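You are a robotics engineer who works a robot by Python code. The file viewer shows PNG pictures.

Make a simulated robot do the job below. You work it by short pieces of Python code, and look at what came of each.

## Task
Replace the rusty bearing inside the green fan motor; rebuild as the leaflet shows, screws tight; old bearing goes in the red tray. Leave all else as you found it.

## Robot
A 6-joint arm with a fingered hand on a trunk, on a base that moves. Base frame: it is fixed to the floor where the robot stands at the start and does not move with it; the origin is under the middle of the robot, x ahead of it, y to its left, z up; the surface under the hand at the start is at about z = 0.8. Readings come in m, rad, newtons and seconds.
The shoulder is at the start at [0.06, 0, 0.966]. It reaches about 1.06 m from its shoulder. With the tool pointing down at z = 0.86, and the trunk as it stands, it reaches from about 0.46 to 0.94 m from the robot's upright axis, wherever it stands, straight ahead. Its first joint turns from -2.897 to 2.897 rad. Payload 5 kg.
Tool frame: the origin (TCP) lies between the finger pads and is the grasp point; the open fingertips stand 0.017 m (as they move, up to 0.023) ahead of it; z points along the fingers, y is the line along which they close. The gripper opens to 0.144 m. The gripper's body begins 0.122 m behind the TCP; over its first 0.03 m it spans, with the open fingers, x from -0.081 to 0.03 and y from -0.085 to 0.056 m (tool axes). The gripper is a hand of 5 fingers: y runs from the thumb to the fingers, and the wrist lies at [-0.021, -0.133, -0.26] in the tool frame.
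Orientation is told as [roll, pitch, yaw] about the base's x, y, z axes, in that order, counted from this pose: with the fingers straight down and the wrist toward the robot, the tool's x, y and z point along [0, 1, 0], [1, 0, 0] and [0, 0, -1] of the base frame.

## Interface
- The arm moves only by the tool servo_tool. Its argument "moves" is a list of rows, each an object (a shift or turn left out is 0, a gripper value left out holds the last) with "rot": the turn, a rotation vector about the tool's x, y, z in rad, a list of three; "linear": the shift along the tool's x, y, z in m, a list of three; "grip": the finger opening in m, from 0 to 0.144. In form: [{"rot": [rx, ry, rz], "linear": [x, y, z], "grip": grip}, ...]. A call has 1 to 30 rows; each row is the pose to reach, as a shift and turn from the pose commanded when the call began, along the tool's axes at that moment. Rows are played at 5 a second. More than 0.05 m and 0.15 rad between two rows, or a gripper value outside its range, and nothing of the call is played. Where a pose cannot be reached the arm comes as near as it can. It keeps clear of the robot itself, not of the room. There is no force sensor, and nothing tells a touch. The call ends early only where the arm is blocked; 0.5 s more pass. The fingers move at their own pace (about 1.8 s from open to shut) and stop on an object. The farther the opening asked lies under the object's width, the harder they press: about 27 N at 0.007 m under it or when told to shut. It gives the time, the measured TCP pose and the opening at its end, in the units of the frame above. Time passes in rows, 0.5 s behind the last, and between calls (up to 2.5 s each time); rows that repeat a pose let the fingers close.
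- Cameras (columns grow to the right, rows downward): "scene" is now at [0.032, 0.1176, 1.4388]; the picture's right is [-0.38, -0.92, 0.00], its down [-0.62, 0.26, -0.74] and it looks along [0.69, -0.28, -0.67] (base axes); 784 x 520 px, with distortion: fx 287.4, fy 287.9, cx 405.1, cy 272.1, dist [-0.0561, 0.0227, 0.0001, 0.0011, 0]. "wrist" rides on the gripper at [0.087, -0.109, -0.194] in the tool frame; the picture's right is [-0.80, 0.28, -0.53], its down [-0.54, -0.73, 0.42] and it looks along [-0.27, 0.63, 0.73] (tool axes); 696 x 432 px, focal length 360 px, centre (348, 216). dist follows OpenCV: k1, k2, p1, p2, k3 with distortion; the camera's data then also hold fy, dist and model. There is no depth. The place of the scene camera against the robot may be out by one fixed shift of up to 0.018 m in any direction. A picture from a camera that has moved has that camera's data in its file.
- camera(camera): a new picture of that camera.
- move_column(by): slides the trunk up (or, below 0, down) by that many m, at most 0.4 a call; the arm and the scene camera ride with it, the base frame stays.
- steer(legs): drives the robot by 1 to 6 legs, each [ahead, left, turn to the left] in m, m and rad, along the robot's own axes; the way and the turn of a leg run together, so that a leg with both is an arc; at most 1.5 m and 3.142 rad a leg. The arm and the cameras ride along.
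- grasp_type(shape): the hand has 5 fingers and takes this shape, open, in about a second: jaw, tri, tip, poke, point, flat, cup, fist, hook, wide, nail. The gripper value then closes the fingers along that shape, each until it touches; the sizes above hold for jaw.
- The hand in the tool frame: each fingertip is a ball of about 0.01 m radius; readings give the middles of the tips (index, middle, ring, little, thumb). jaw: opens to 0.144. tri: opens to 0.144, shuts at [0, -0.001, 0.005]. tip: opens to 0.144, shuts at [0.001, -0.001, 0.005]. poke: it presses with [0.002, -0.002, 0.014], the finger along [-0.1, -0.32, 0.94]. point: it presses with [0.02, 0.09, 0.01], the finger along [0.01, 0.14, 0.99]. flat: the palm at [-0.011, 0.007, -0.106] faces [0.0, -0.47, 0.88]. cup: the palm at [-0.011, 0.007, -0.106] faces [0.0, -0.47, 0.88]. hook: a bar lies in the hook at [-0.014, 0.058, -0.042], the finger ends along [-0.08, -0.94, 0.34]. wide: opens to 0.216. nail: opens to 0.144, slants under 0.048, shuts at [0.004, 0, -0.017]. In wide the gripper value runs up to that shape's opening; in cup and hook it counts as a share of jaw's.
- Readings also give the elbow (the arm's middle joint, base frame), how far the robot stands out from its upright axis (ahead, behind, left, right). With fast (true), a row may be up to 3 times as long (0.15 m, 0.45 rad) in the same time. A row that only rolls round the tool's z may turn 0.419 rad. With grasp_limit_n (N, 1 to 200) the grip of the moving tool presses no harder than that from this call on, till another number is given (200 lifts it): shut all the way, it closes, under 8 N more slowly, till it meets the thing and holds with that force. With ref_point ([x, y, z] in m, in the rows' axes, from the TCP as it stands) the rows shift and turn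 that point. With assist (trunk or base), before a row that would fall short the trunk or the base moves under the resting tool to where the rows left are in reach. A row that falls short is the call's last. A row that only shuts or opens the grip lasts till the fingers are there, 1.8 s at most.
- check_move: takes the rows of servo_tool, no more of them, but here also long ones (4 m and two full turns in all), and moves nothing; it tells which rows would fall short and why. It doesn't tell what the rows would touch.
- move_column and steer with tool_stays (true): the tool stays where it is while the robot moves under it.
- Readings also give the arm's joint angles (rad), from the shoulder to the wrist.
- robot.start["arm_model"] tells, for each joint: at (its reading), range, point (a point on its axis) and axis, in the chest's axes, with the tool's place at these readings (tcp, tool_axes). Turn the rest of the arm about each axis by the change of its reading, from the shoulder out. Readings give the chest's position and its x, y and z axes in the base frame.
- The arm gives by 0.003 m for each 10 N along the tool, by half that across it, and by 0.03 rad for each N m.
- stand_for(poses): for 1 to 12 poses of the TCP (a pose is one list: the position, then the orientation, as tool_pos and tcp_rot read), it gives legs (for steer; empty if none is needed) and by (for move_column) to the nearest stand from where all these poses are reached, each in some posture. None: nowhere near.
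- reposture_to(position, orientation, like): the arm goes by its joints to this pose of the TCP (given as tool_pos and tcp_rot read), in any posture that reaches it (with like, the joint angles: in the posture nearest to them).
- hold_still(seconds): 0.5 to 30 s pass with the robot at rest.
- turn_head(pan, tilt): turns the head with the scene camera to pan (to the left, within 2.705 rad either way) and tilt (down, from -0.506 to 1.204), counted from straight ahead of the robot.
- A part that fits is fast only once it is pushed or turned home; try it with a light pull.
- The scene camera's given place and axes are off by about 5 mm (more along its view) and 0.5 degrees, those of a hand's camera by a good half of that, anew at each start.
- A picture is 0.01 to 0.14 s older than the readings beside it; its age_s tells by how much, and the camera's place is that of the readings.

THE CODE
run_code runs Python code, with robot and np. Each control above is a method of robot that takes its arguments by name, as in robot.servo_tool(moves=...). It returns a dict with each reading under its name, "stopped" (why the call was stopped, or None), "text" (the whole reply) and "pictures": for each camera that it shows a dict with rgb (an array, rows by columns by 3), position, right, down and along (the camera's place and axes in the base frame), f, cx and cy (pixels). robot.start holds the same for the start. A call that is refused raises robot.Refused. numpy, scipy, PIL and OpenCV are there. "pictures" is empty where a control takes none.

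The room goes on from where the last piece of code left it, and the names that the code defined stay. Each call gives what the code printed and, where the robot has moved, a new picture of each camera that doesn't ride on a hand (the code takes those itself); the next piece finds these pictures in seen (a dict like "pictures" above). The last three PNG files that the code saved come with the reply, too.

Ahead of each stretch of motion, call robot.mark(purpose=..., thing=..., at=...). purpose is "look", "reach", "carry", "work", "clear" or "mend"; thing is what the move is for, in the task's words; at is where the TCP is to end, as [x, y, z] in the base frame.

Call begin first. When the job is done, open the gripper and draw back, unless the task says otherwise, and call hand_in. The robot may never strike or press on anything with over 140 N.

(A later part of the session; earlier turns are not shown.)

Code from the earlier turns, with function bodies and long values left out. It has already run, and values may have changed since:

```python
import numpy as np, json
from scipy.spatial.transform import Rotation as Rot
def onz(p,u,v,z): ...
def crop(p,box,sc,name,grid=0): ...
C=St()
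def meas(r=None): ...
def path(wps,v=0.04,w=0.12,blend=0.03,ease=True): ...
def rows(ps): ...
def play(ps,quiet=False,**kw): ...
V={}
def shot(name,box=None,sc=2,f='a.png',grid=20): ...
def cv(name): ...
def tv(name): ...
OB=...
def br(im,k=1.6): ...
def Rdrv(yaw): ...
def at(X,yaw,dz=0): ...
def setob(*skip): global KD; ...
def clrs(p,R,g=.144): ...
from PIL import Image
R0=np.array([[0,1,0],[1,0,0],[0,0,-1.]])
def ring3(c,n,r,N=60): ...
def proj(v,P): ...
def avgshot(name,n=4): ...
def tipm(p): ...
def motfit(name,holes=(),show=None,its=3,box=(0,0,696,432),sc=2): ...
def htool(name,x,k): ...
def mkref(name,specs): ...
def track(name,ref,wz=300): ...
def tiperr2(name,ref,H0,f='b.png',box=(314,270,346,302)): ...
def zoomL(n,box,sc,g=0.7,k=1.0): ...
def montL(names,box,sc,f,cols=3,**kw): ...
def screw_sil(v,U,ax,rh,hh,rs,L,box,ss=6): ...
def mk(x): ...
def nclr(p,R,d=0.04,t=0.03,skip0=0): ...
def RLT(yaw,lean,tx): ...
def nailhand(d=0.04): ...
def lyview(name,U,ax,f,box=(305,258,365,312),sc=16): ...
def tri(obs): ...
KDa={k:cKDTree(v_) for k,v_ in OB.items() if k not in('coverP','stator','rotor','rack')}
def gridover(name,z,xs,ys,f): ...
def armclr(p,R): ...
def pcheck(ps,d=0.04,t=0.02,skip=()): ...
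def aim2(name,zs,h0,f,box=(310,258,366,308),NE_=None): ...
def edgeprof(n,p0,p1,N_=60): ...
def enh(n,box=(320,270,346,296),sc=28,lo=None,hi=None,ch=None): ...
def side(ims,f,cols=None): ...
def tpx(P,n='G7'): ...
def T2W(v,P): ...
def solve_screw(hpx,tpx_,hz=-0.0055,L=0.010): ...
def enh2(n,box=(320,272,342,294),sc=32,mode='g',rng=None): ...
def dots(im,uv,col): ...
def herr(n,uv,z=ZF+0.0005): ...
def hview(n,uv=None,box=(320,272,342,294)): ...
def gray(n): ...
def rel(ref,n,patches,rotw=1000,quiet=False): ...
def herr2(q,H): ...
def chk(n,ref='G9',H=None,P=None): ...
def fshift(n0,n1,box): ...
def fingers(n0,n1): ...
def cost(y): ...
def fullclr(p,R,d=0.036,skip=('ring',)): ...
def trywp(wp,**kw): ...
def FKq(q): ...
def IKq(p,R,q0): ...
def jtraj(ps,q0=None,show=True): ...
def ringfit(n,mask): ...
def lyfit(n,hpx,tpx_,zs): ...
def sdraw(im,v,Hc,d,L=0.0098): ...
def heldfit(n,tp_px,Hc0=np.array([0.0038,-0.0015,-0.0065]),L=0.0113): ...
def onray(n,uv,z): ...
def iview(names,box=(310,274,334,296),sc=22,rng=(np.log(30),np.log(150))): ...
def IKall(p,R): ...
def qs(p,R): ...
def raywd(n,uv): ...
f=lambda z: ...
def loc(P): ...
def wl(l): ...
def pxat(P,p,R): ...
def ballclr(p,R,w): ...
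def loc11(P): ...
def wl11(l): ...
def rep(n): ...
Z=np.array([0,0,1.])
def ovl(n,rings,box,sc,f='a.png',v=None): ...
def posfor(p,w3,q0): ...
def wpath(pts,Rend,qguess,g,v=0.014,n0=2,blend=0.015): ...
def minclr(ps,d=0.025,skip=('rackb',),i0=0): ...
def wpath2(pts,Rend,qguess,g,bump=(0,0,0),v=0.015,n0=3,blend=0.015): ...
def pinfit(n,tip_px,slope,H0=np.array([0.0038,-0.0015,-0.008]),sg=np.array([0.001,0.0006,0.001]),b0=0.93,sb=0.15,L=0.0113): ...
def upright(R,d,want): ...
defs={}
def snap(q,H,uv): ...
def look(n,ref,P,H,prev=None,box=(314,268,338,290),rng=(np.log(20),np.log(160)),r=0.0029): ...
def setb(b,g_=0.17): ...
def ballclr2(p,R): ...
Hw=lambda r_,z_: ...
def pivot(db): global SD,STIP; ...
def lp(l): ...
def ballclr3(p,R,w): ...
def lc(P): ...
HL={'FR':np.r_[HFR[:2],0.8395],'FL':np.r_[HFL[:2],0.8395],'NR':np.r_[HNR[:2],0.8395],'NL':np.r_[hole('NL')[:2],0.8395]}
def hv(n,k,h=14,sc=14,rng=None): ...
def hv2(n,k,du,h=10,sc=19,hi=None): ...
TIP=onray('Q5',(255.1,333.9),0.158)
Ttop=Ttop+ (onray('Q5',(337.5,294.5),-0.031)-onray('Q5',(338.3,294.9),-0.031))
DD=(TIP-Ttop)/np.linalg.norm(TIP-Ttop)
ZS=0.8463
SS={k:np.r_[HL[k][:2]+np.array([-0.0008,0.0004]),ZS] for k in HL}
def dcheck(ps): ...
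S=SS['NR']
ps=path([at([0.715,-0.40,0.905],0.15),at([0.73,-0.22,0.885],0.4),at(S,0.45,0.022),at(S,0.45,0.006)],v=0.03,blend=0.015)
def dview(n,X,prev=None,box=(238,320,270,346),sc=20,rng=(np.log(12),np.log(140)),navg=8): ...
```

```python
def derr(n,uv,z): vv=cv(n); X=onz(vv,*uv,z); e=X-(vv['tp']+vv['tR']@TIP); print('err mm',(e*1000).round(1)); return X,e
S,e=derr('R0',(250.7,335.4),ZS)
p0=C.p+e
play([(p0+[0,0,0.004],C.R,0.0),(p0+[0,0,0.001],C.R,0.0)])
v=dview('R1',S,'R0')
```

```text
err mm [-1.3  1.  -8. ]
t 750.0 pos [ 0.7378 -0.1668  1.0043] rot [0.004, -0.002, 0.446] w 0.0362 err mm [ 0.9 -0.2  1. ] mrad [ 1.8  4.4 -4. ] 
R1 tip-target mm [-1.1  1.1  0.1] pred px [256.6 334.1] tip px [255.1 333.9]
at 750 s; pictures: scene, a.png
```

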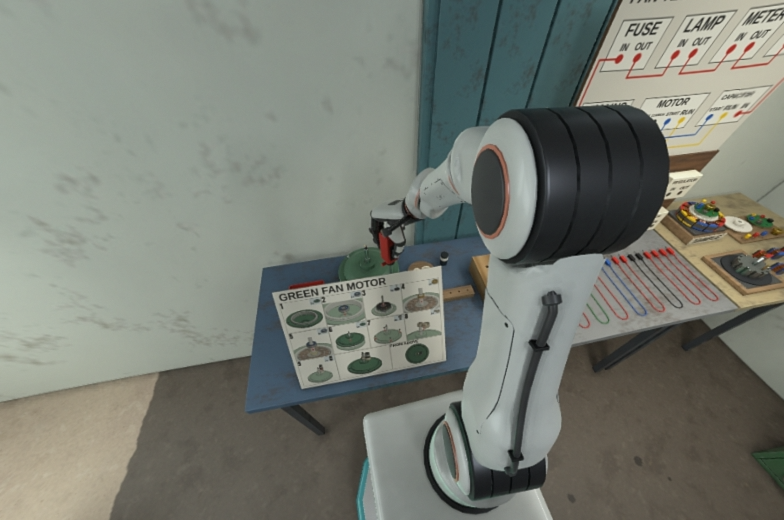

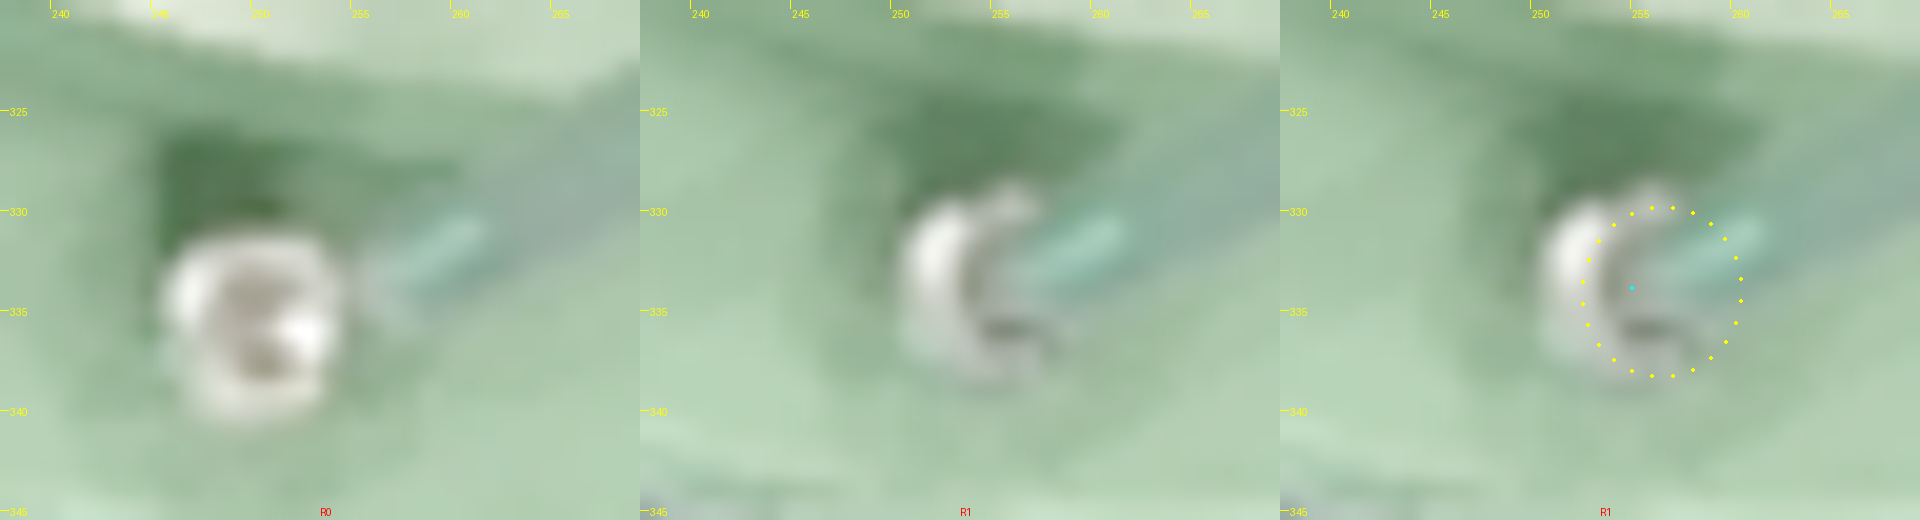

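```python
S,e=derr('R1',(255.7,333.4),ZS)
pc0=C.p+np.r_[e[:2]*0.7,0]; ztop=C.p[2]+e[2]   # commanded z at which the tip is level with the loose head's top
robot.mark(purpose='work',thing='near right screw',at=np.r_[pc0[:2],ztop-0.0064].tolist())
def pz(dz): return (np.r_[pc0[:2],ztop+dz],C.R,0.0)
def logp(r): mp,mR=meas(r); print('t',r['t'],'cmd',round((C.p[2]-ztop)*1000,1),'z',round((mp[2]-ztop)*1000,1),'xy',((mp-C.p)[:2]*1000).round(1),'mrad',(Rot.from_matrix(mR@C.R.T).as_rotvec()*1000).round(0),'w',r['gripper_width'])
logp(C.last)
logp(play([pz(-0.002),pz(-0.0045),pz(-0.0065),pz(-0.0075)],quiet=True))
for dz in (-0.0085,-0.0095): logp(play([pz(dz)]*3,quiet=True))
v=dview('R2',S-[0,0,0.0038],'R1')
```

```text
err mm [ 0.8 -0.  -0.1]
t 750.0 cmd 0.1 z 1.1 xy [ 0.9 -0.2] mrad [ 2.  4. -4.] w 0.0362
t 751.1 cmd -7.5 z -2.1 xy [ 1.2 -0.3] mrad [-0.  1. -8.] w 0.0364
t 751.8 cmd -8.5 z -2.6 xy [ 0.9 -0.5] mrad [ 1.  1. -4.] w 0.0363
t 752.5 cmd -9.5 z -2.9 xy [ 0.4 -1.9] mrad [ 1.  1. -4.] w 0.0364
R2 tip-target mm [ 0.3 -1.8 -0.2] pred px [253.8 332.5] tip px [255.1 333.9]
at 753 s; pictures: scene, a.png
```

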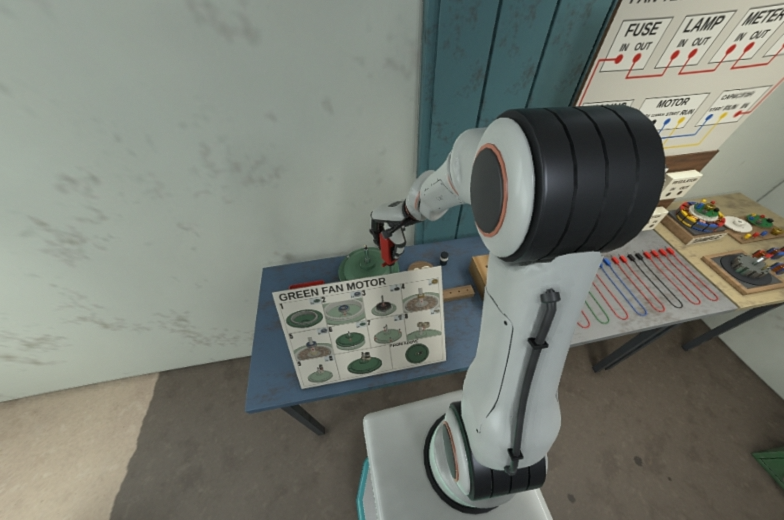

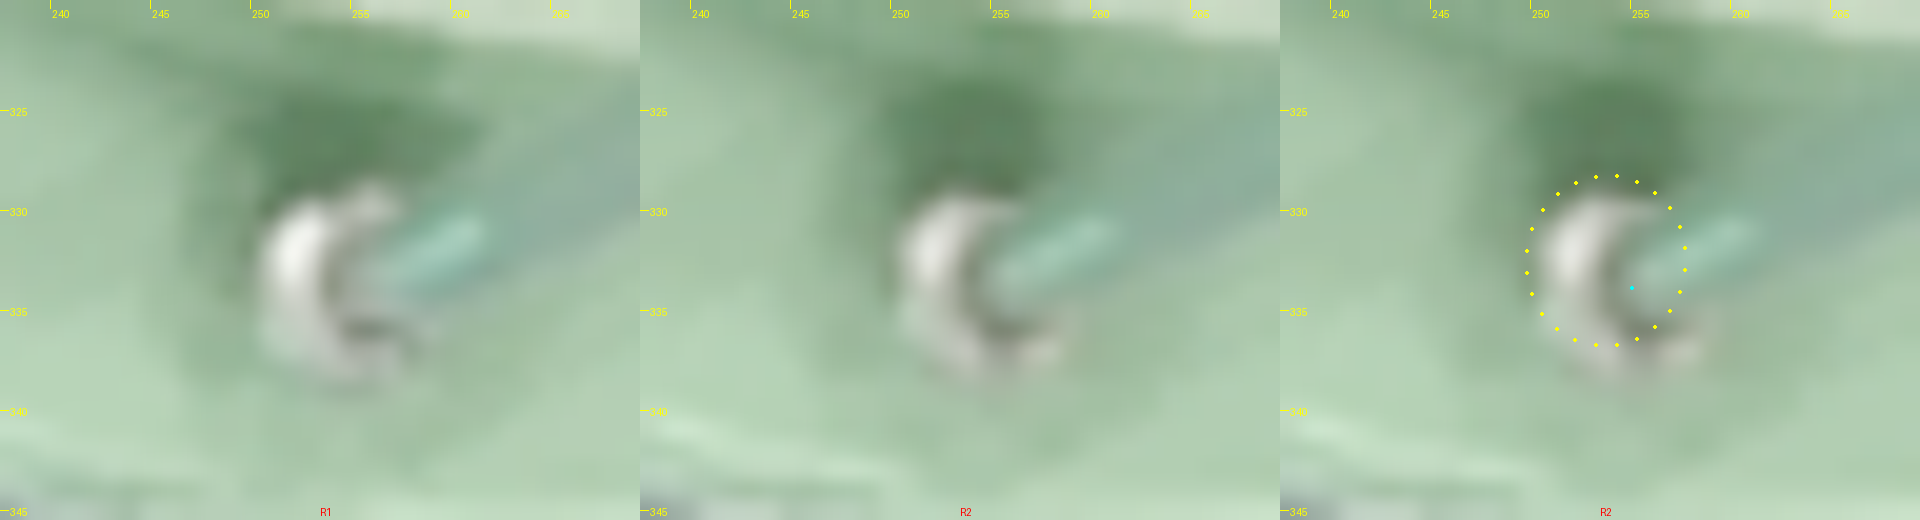

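```python
import inspect
logp(C.last)
robot.mark(purpose='work',thing='near-right screw: drive it tight',at=[float(x) for x in pz(-0.0105)[0]])
r=play([pz(-0.0105)]*5,quiet=True); logp(r)
avgshot('R3',6)
print(sorted([k for k in V if k.startswith('R')]))
ims=[enh2(k,(232,312,280,352),12,'c',(np.log(12),np.log(140))) for k in ['R1','R2','R3'] if k in V]
side(ims,'a.png',len(ims))
```

```text
t 752.5 cmd -9.5 z -2.9 xy [ 0.4 -1.9] mrad [ 1.  1. -4.] w 0.0364
t 754.2 cmd -10.5 z -3.1 xy [ 1.8 -1.1] mrad [ 1.  1. -4.] w 0.0364
['R0', 'R1', 'R2', 'R3']
at 755 s; pictures: scene, a.png
```

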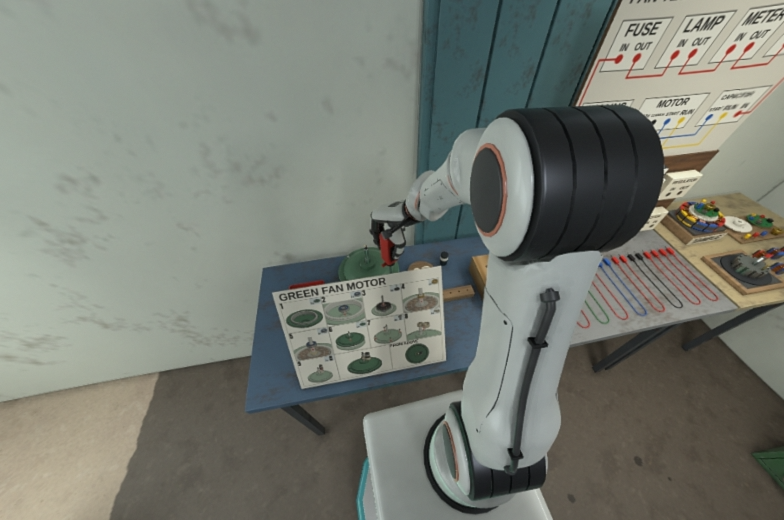

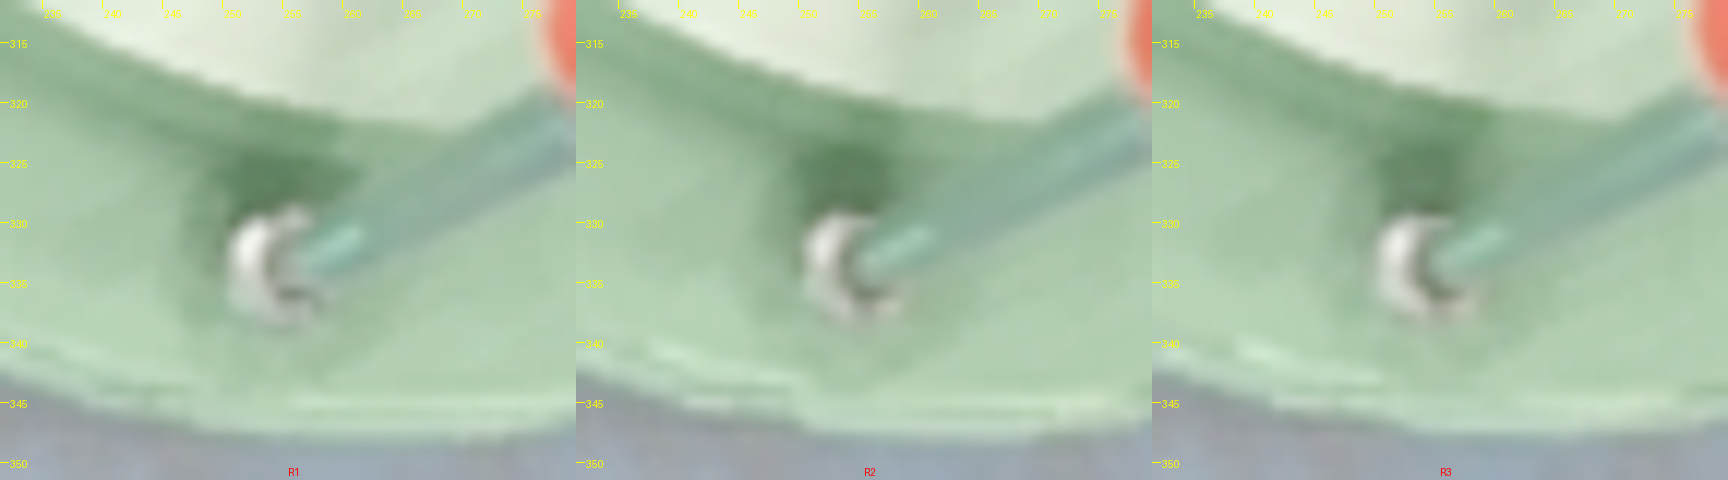

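```python
crop(V['R3'],(100,180,420,400),5,'a.png',20)
ims=[enh2(k,(236,316,276,350),12,'c',(np.log(30),np.log(200))) for k in ['R0','R1','R2','R3']]
side(ims,'b.png',4)
for k in ['R0','R1','R2','R3']:
    v=cv(k); print(k,v['tp'].round(4),v['position'].round(4))
```

```text
R0 [ 0.7401 -0.1681  1.0123] [ 0.6031 -0.1399  1.2079]
R1 [ 0.7377 -0.1662  1.0044] [ 0.6006 -0.1383  1.2   ]
R2 [ 0.7382 -0.1679  1.0003] [ 0.6006 -0.1398  1.1954]
R3 [ 0.739  -0.1678  0.9998] [ 0.6015 -0.1397  1.195 ]
at 755 s; pictures: a.png, b.png
```

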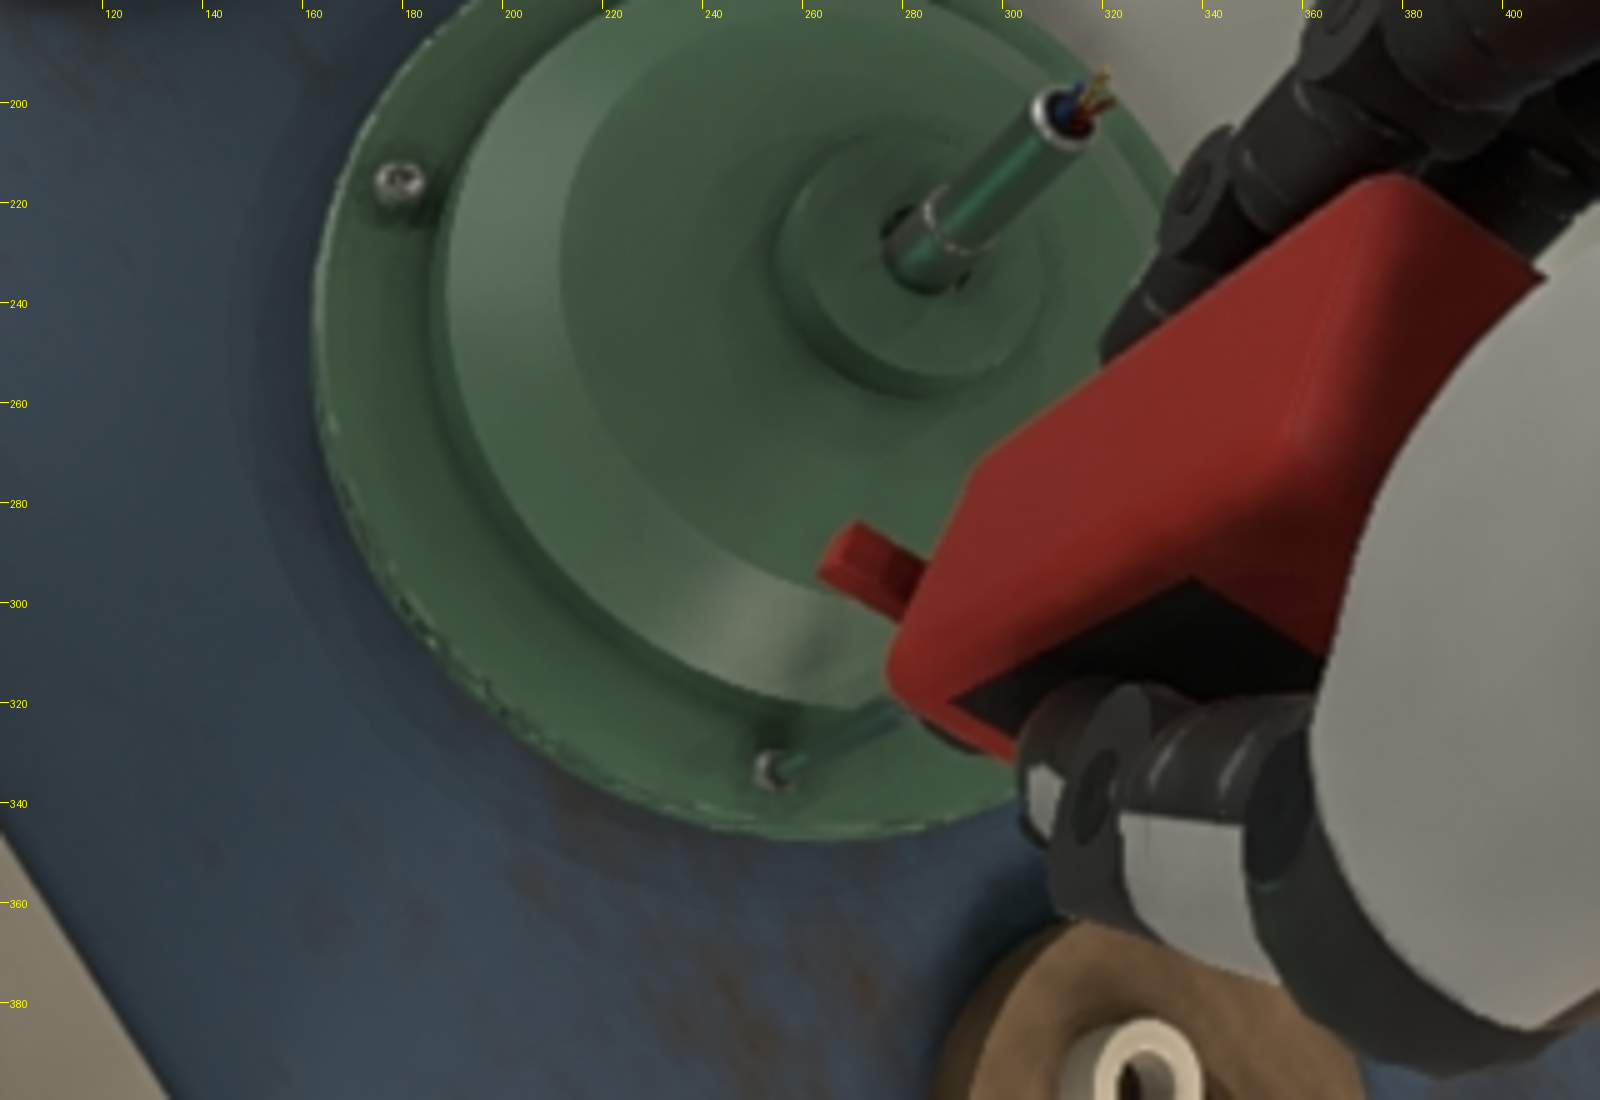

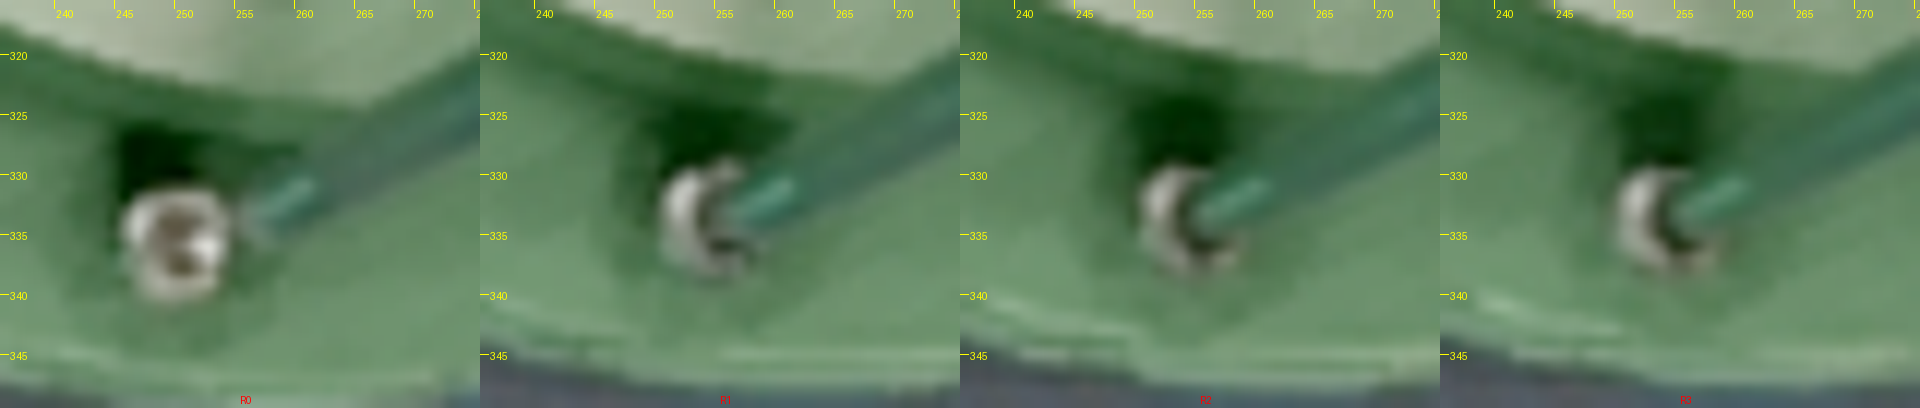

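```python
ks=['s1a','s1b','s1c','s1d','s1e','s1f','s1h','s1l','s1m','R0','R1','R3']
for k in ks:
    v=cv(k); print(k,v['tp'].round(4),np.array(V[k].get('cp')).round(4), Rot.from_matrix(v['tR']@R0.T).as_euler('xyz').round(2))
ims=[enh2(k,(232,314,276,352),10,'c',(np.log(25),np.log(200))) for k in ks]
side(ims,'a.png',4)
```

```text
s1a [ 0.7267 -0.1613  1.0103] [ 0.7292 -0.162   1.0086] [-0.01  0.   -0.  ]
s1b [ 0.7313 -0.1618  1.0021] [ 0.7329 -0.1621  1.001 ] [-0.01  0.   -0.  ]
s1c [ 0.7302 -0.1615  0.998 ] [ 0.7314 -0.1619  0.995 ] [-0.01  0.   -0.  ]
s1d [ 0.7302 -0.1613  0.9982] [ 0.7314 -0.1619  0.995 ] [-0.01  0.   -0.  ]
s1e [ 0.732  -0.1628  1.0012] [ 0.7315 -0.162   0.995 ] [-0.01  0.    0.25]
s1f [ 0.7318 -0.1628  1.0011] [ 0.7315 -0.162   0.995 ] [-0.01  0.    0.25]
s1h [ 0.7287 -0.1625  1.0291] [ 0.73   -0.162   1.0282] [-0.01  0.    0.25]
s1l [ 0.7312 -0.1611  1.0086] [ 0.7317 -0.1615  1.0082] [-0.01 -0.    0.45]
s1m [ 0.7308 -0.1611  1.0317] [ 0.7317 -0.1615  1.0312] [-0.02 -0.    0.45]
R0 [ 0.7401 -0.1681  1.0123] [ 0.7381 -0.1676  1.0103] [ 0.   -0.    0.45]
R1 [ 0.7377 -0.1662  1.0044] [ 0.7369 -0.1666  1.0033] [ 0.   -0.    0.45]
R3 [ 0.739  -0.1678  0.9998] [ 0.7374 -0.1666  0.9927] [ 0.   -0.01  0.45]
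at 755 s; pictures: a.png
```

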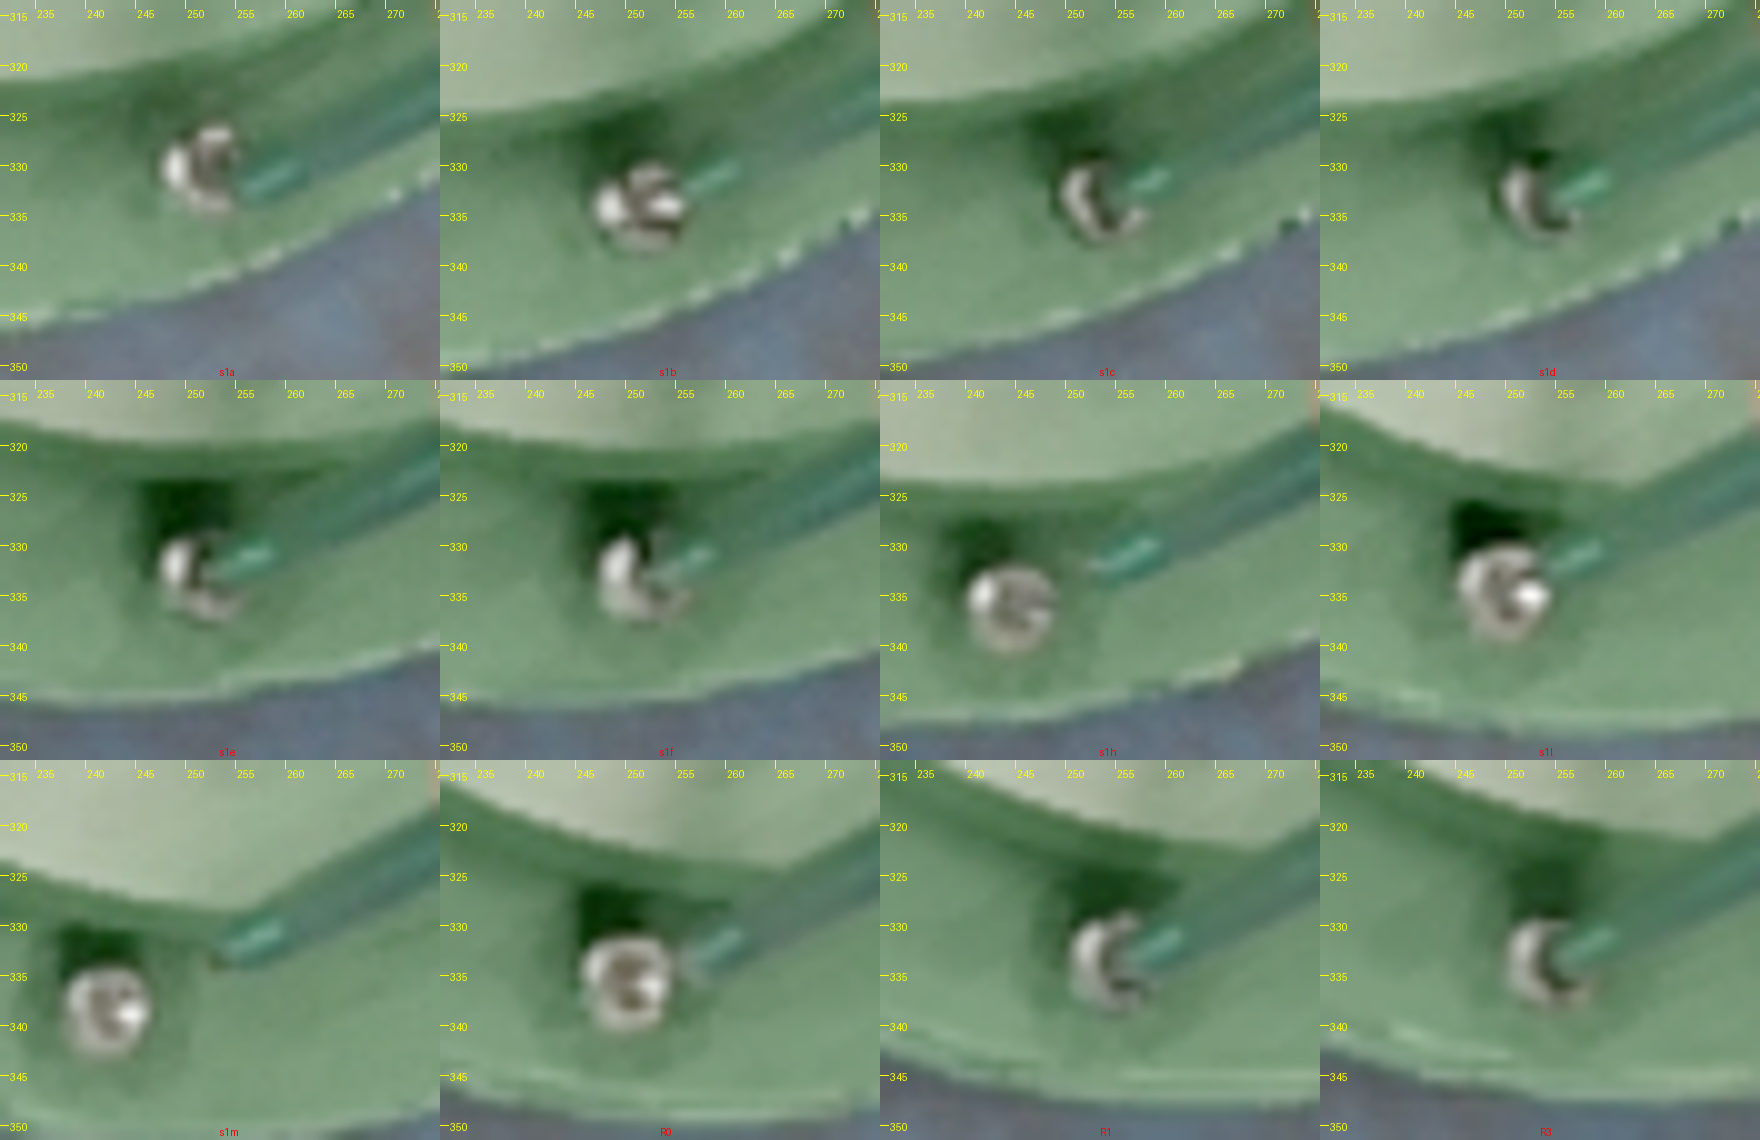

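```python
import linecache
import re
ims=[]
for k in range(4):
    r=robot.hold_still(seconds=0.6); C.last=r; logp(r); avgshot('R4%d'%k,6)
    ims.append(enh2('R4%d'%k,(240,318,272,346),15,'c',(np.log(25),np.log(200))))
side(ims,'a.png',4)
```

```text
t 757.8 cmd -10.5 z -5.5 xy [ 1.6 -0.4] mrad [ 1. -1.  1.] w 0.036
t 758.5 cmd -10.5 z -5.5 xy [ 1.6 -0.4] mrad [-1.  1.  1.] w 0.036
t 759.2 cmd -10.5 z -5.5 xy [ 1.6 -0.4] mrad [-1.  1.  1.] w 0.036
t 759.8 cmd -10.5 z -5.5 xy [ 1.6 -0.4] mrad [-1.  1.  1.] w 0.036
at 760 s; pictures: scene, a.png
```

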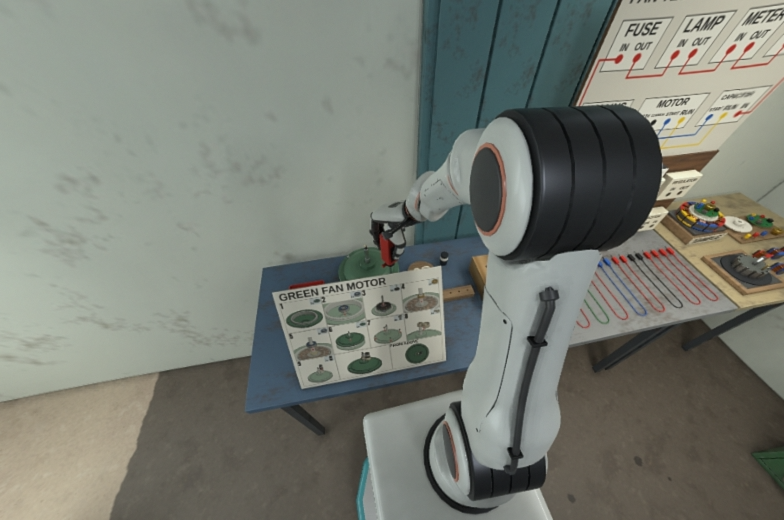

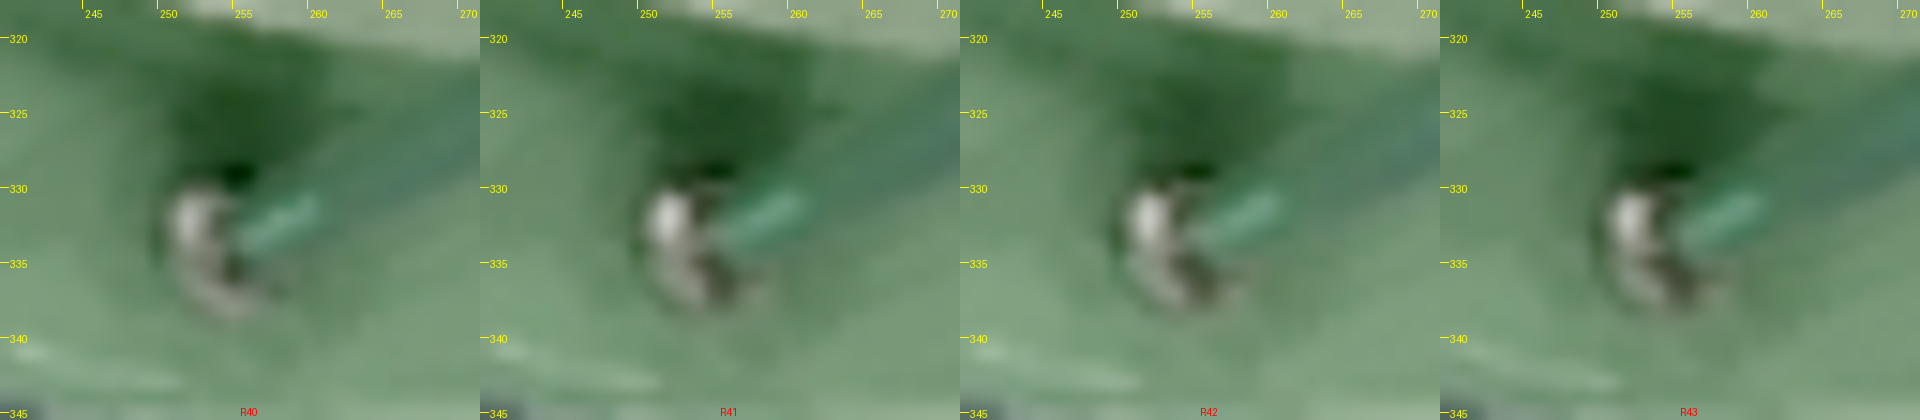

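```python
r=play([pz(-0.0115),pz(-0.0125),pz(-0.0125),pz(-0.0125),pz(-0.0125)],quiet=True); logp(r); avgshot('R5',6)
ims=[enh2(k,(240,318,272,346),15,'c',(np.log(25),np.log(200))) for k in ['R3','R40','R43','R5']]
side(ims,'a.png',4)
crop(V['R5'],(100,100,420,400),4,'b.png',20)
```

```text
t 760.8 cmd -12.5 z -5.8 xy [ 2.  -0.5] mrad [-1.  1. -1.] w 0.0358
at 761 s; pictures: scene, a.png, b.png
```

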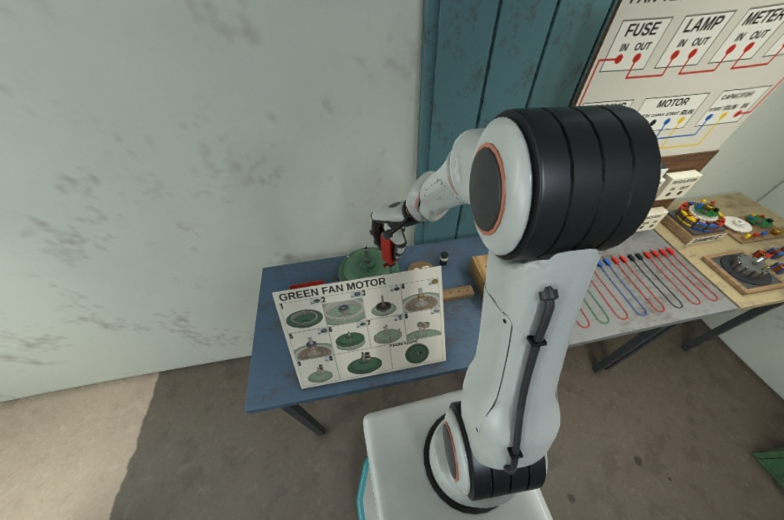

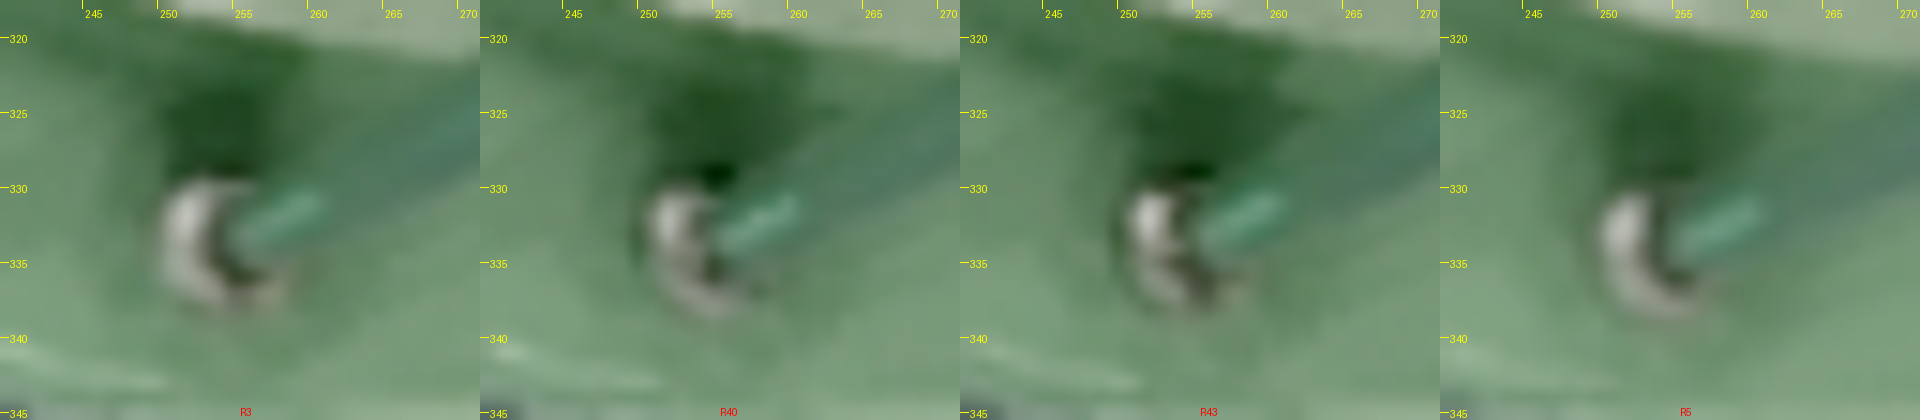

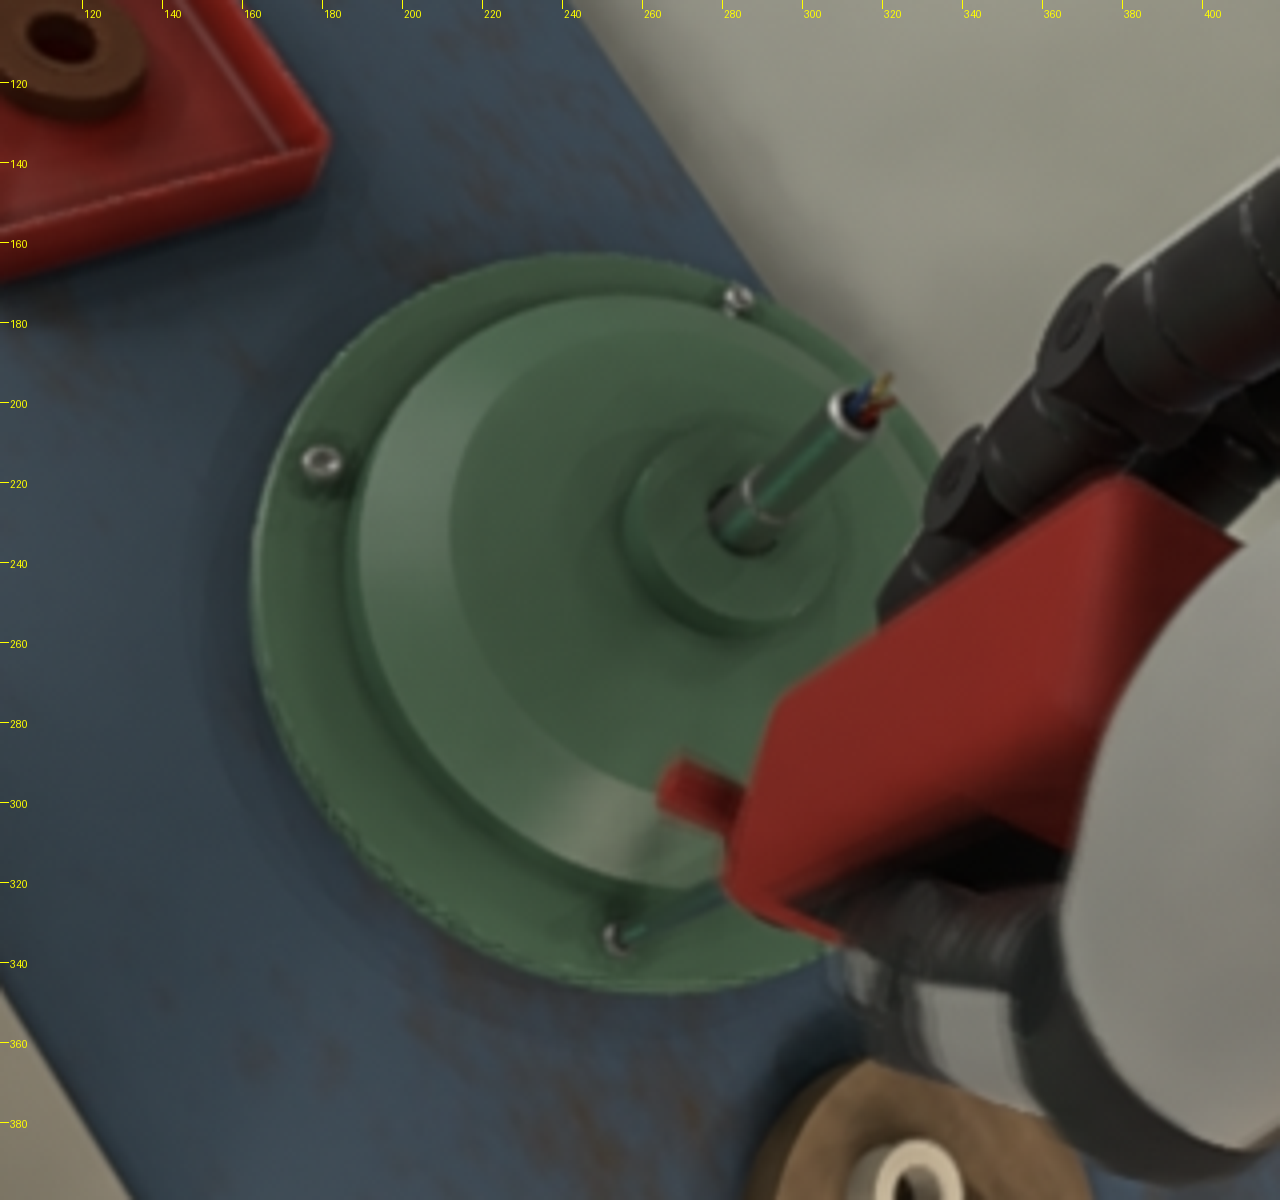

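```python
shot('R6',f=None)
robot.mark(purpose='clear',thing='near-right screw',at=[float(x) for x in pz(0.012)[0]])
r=play([pz(z) for z in (-0.007,-0.003,0.001,0.006,0.012)],quiet=True); logp(r); avgshot('R7',6)
print(r['fingertips'])
ims=[crop(V[k],(230,200,420,400),3.3,None,20) for k in ['R43','R6','R7']]
side(ims,'a.png',3)
ims=[enh2(k,(236,318,272,348),15,'c',(np.log(25),np.log(200))) for k in ['R0','R6','R7']]
side(ims,'b.png',3)
```

```text
t 764.6 cmd 12.0 z 14.7 xy [3.3 0.3] mrad [ 2.  3. -2.] w 0.0351
[[0.0123, 0.0251, 0.0055], [-0.0124, 0.0288, 0.0042], [-0.035, -0.0052, -0.093], [-0.0517, -0.0069, -0.0991], [-0.0062, -0.0302, 0.0031]]
at 765 s; pictures: scene, a.png, b.png
```

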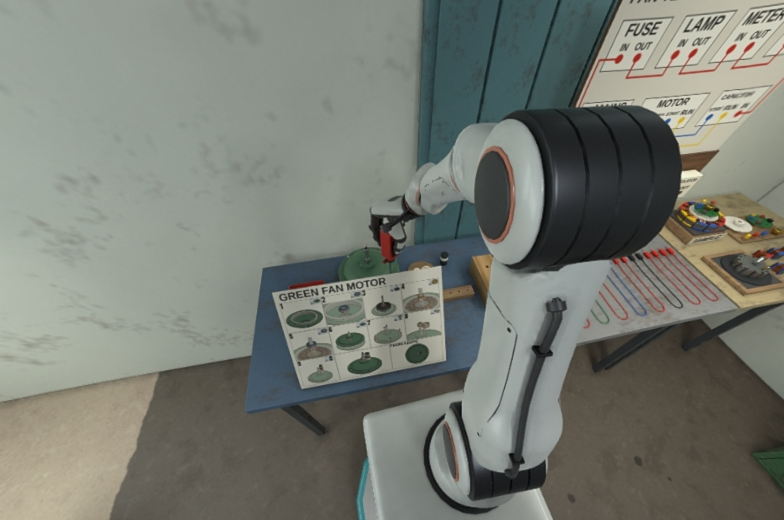

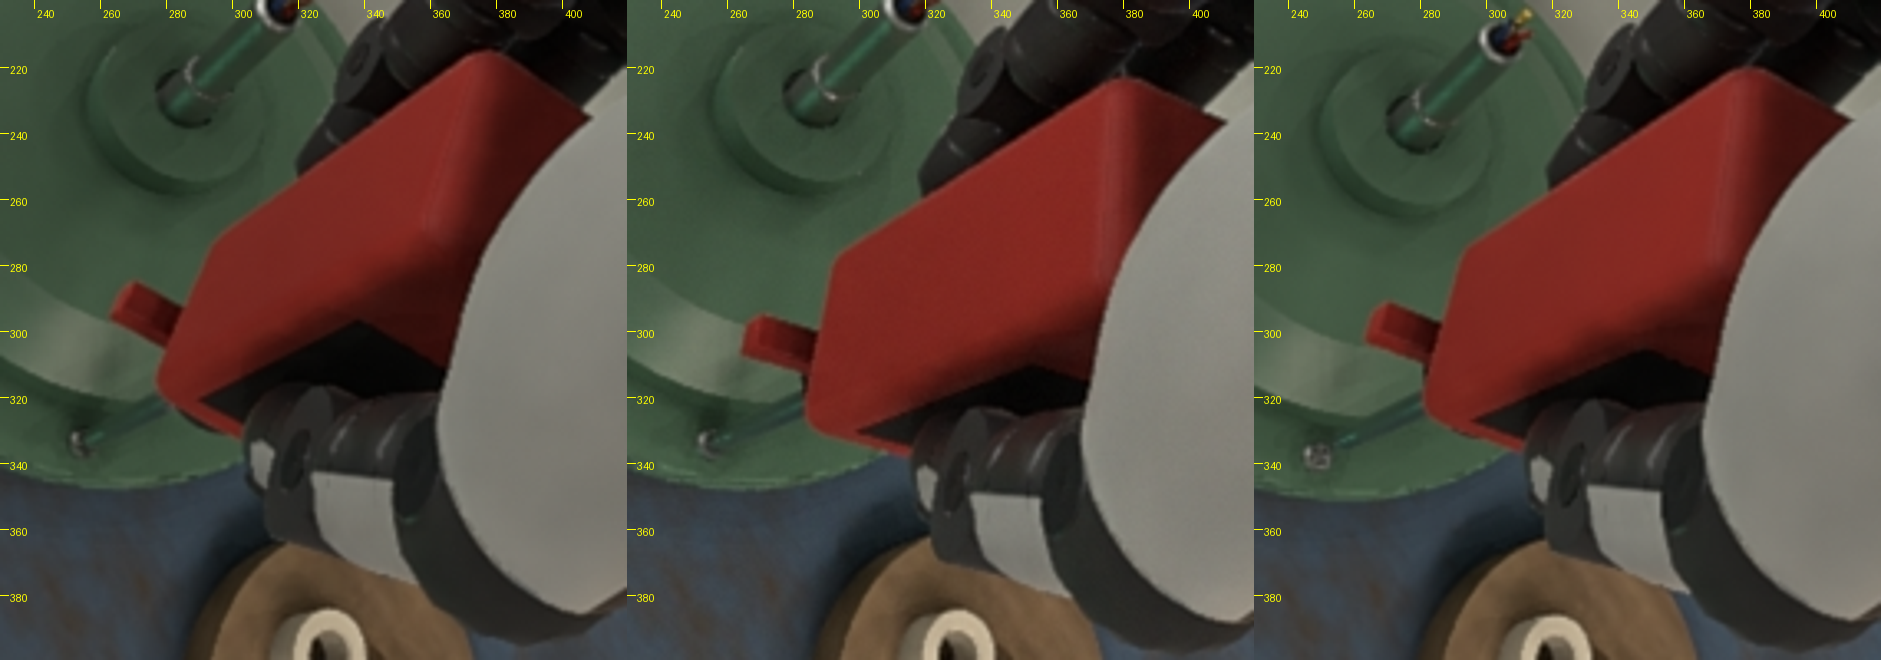

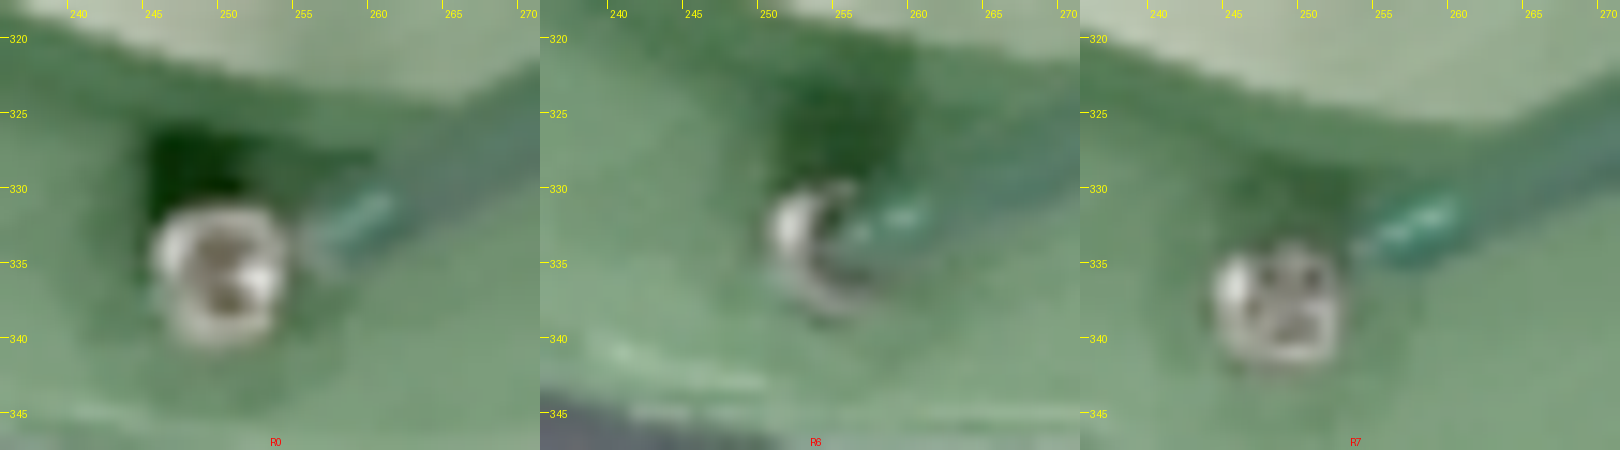

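```python
x=motfit('R7',show=None); x0_=motfit('R0')
ims=[enh2(k,(240,310,290,346),18,'c',(np.log(30),np.log(130))) for k in ['R0','R7']]
side(ims,'a.png',2)
ims=[crop(V[k],(255,205,415,345),6,None,10) for k in ['R0','R7']]
side([br(i,1.6) for i in ims],'b.png',2)
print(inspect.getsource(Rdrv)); print(TIP); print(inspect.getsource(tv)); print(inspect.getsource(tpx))
rr=robot.camera(camera='wrist'); print([k for k in rr]); print(rr['t'],rr.get('fingertips'))
```

```text
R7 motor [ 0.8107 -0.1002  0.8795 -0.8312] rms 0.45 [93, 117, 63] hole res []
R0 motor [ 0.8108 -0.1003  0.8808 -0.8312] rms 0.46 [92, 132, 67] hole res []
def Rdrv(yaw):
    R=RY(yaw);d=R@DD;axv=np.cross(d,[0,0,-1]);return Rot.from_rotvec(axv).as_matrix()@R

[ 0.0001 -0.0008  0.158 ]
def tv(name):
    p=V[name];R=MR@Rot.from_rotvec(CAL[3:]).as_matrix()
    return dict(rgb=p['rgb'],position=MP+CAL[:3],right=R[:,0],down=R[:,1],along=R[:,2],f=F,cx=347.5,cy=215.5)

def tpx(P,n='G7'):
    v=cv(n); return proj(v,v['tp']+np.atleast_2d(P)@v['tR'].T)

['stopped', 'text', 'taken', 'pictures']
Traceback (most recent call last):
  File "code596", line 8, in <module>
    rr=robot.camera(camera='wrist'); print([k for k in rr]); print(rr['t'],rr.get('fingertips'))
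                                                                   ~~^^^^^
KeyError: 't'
at 765 s; pictures: a.png, b.png
```

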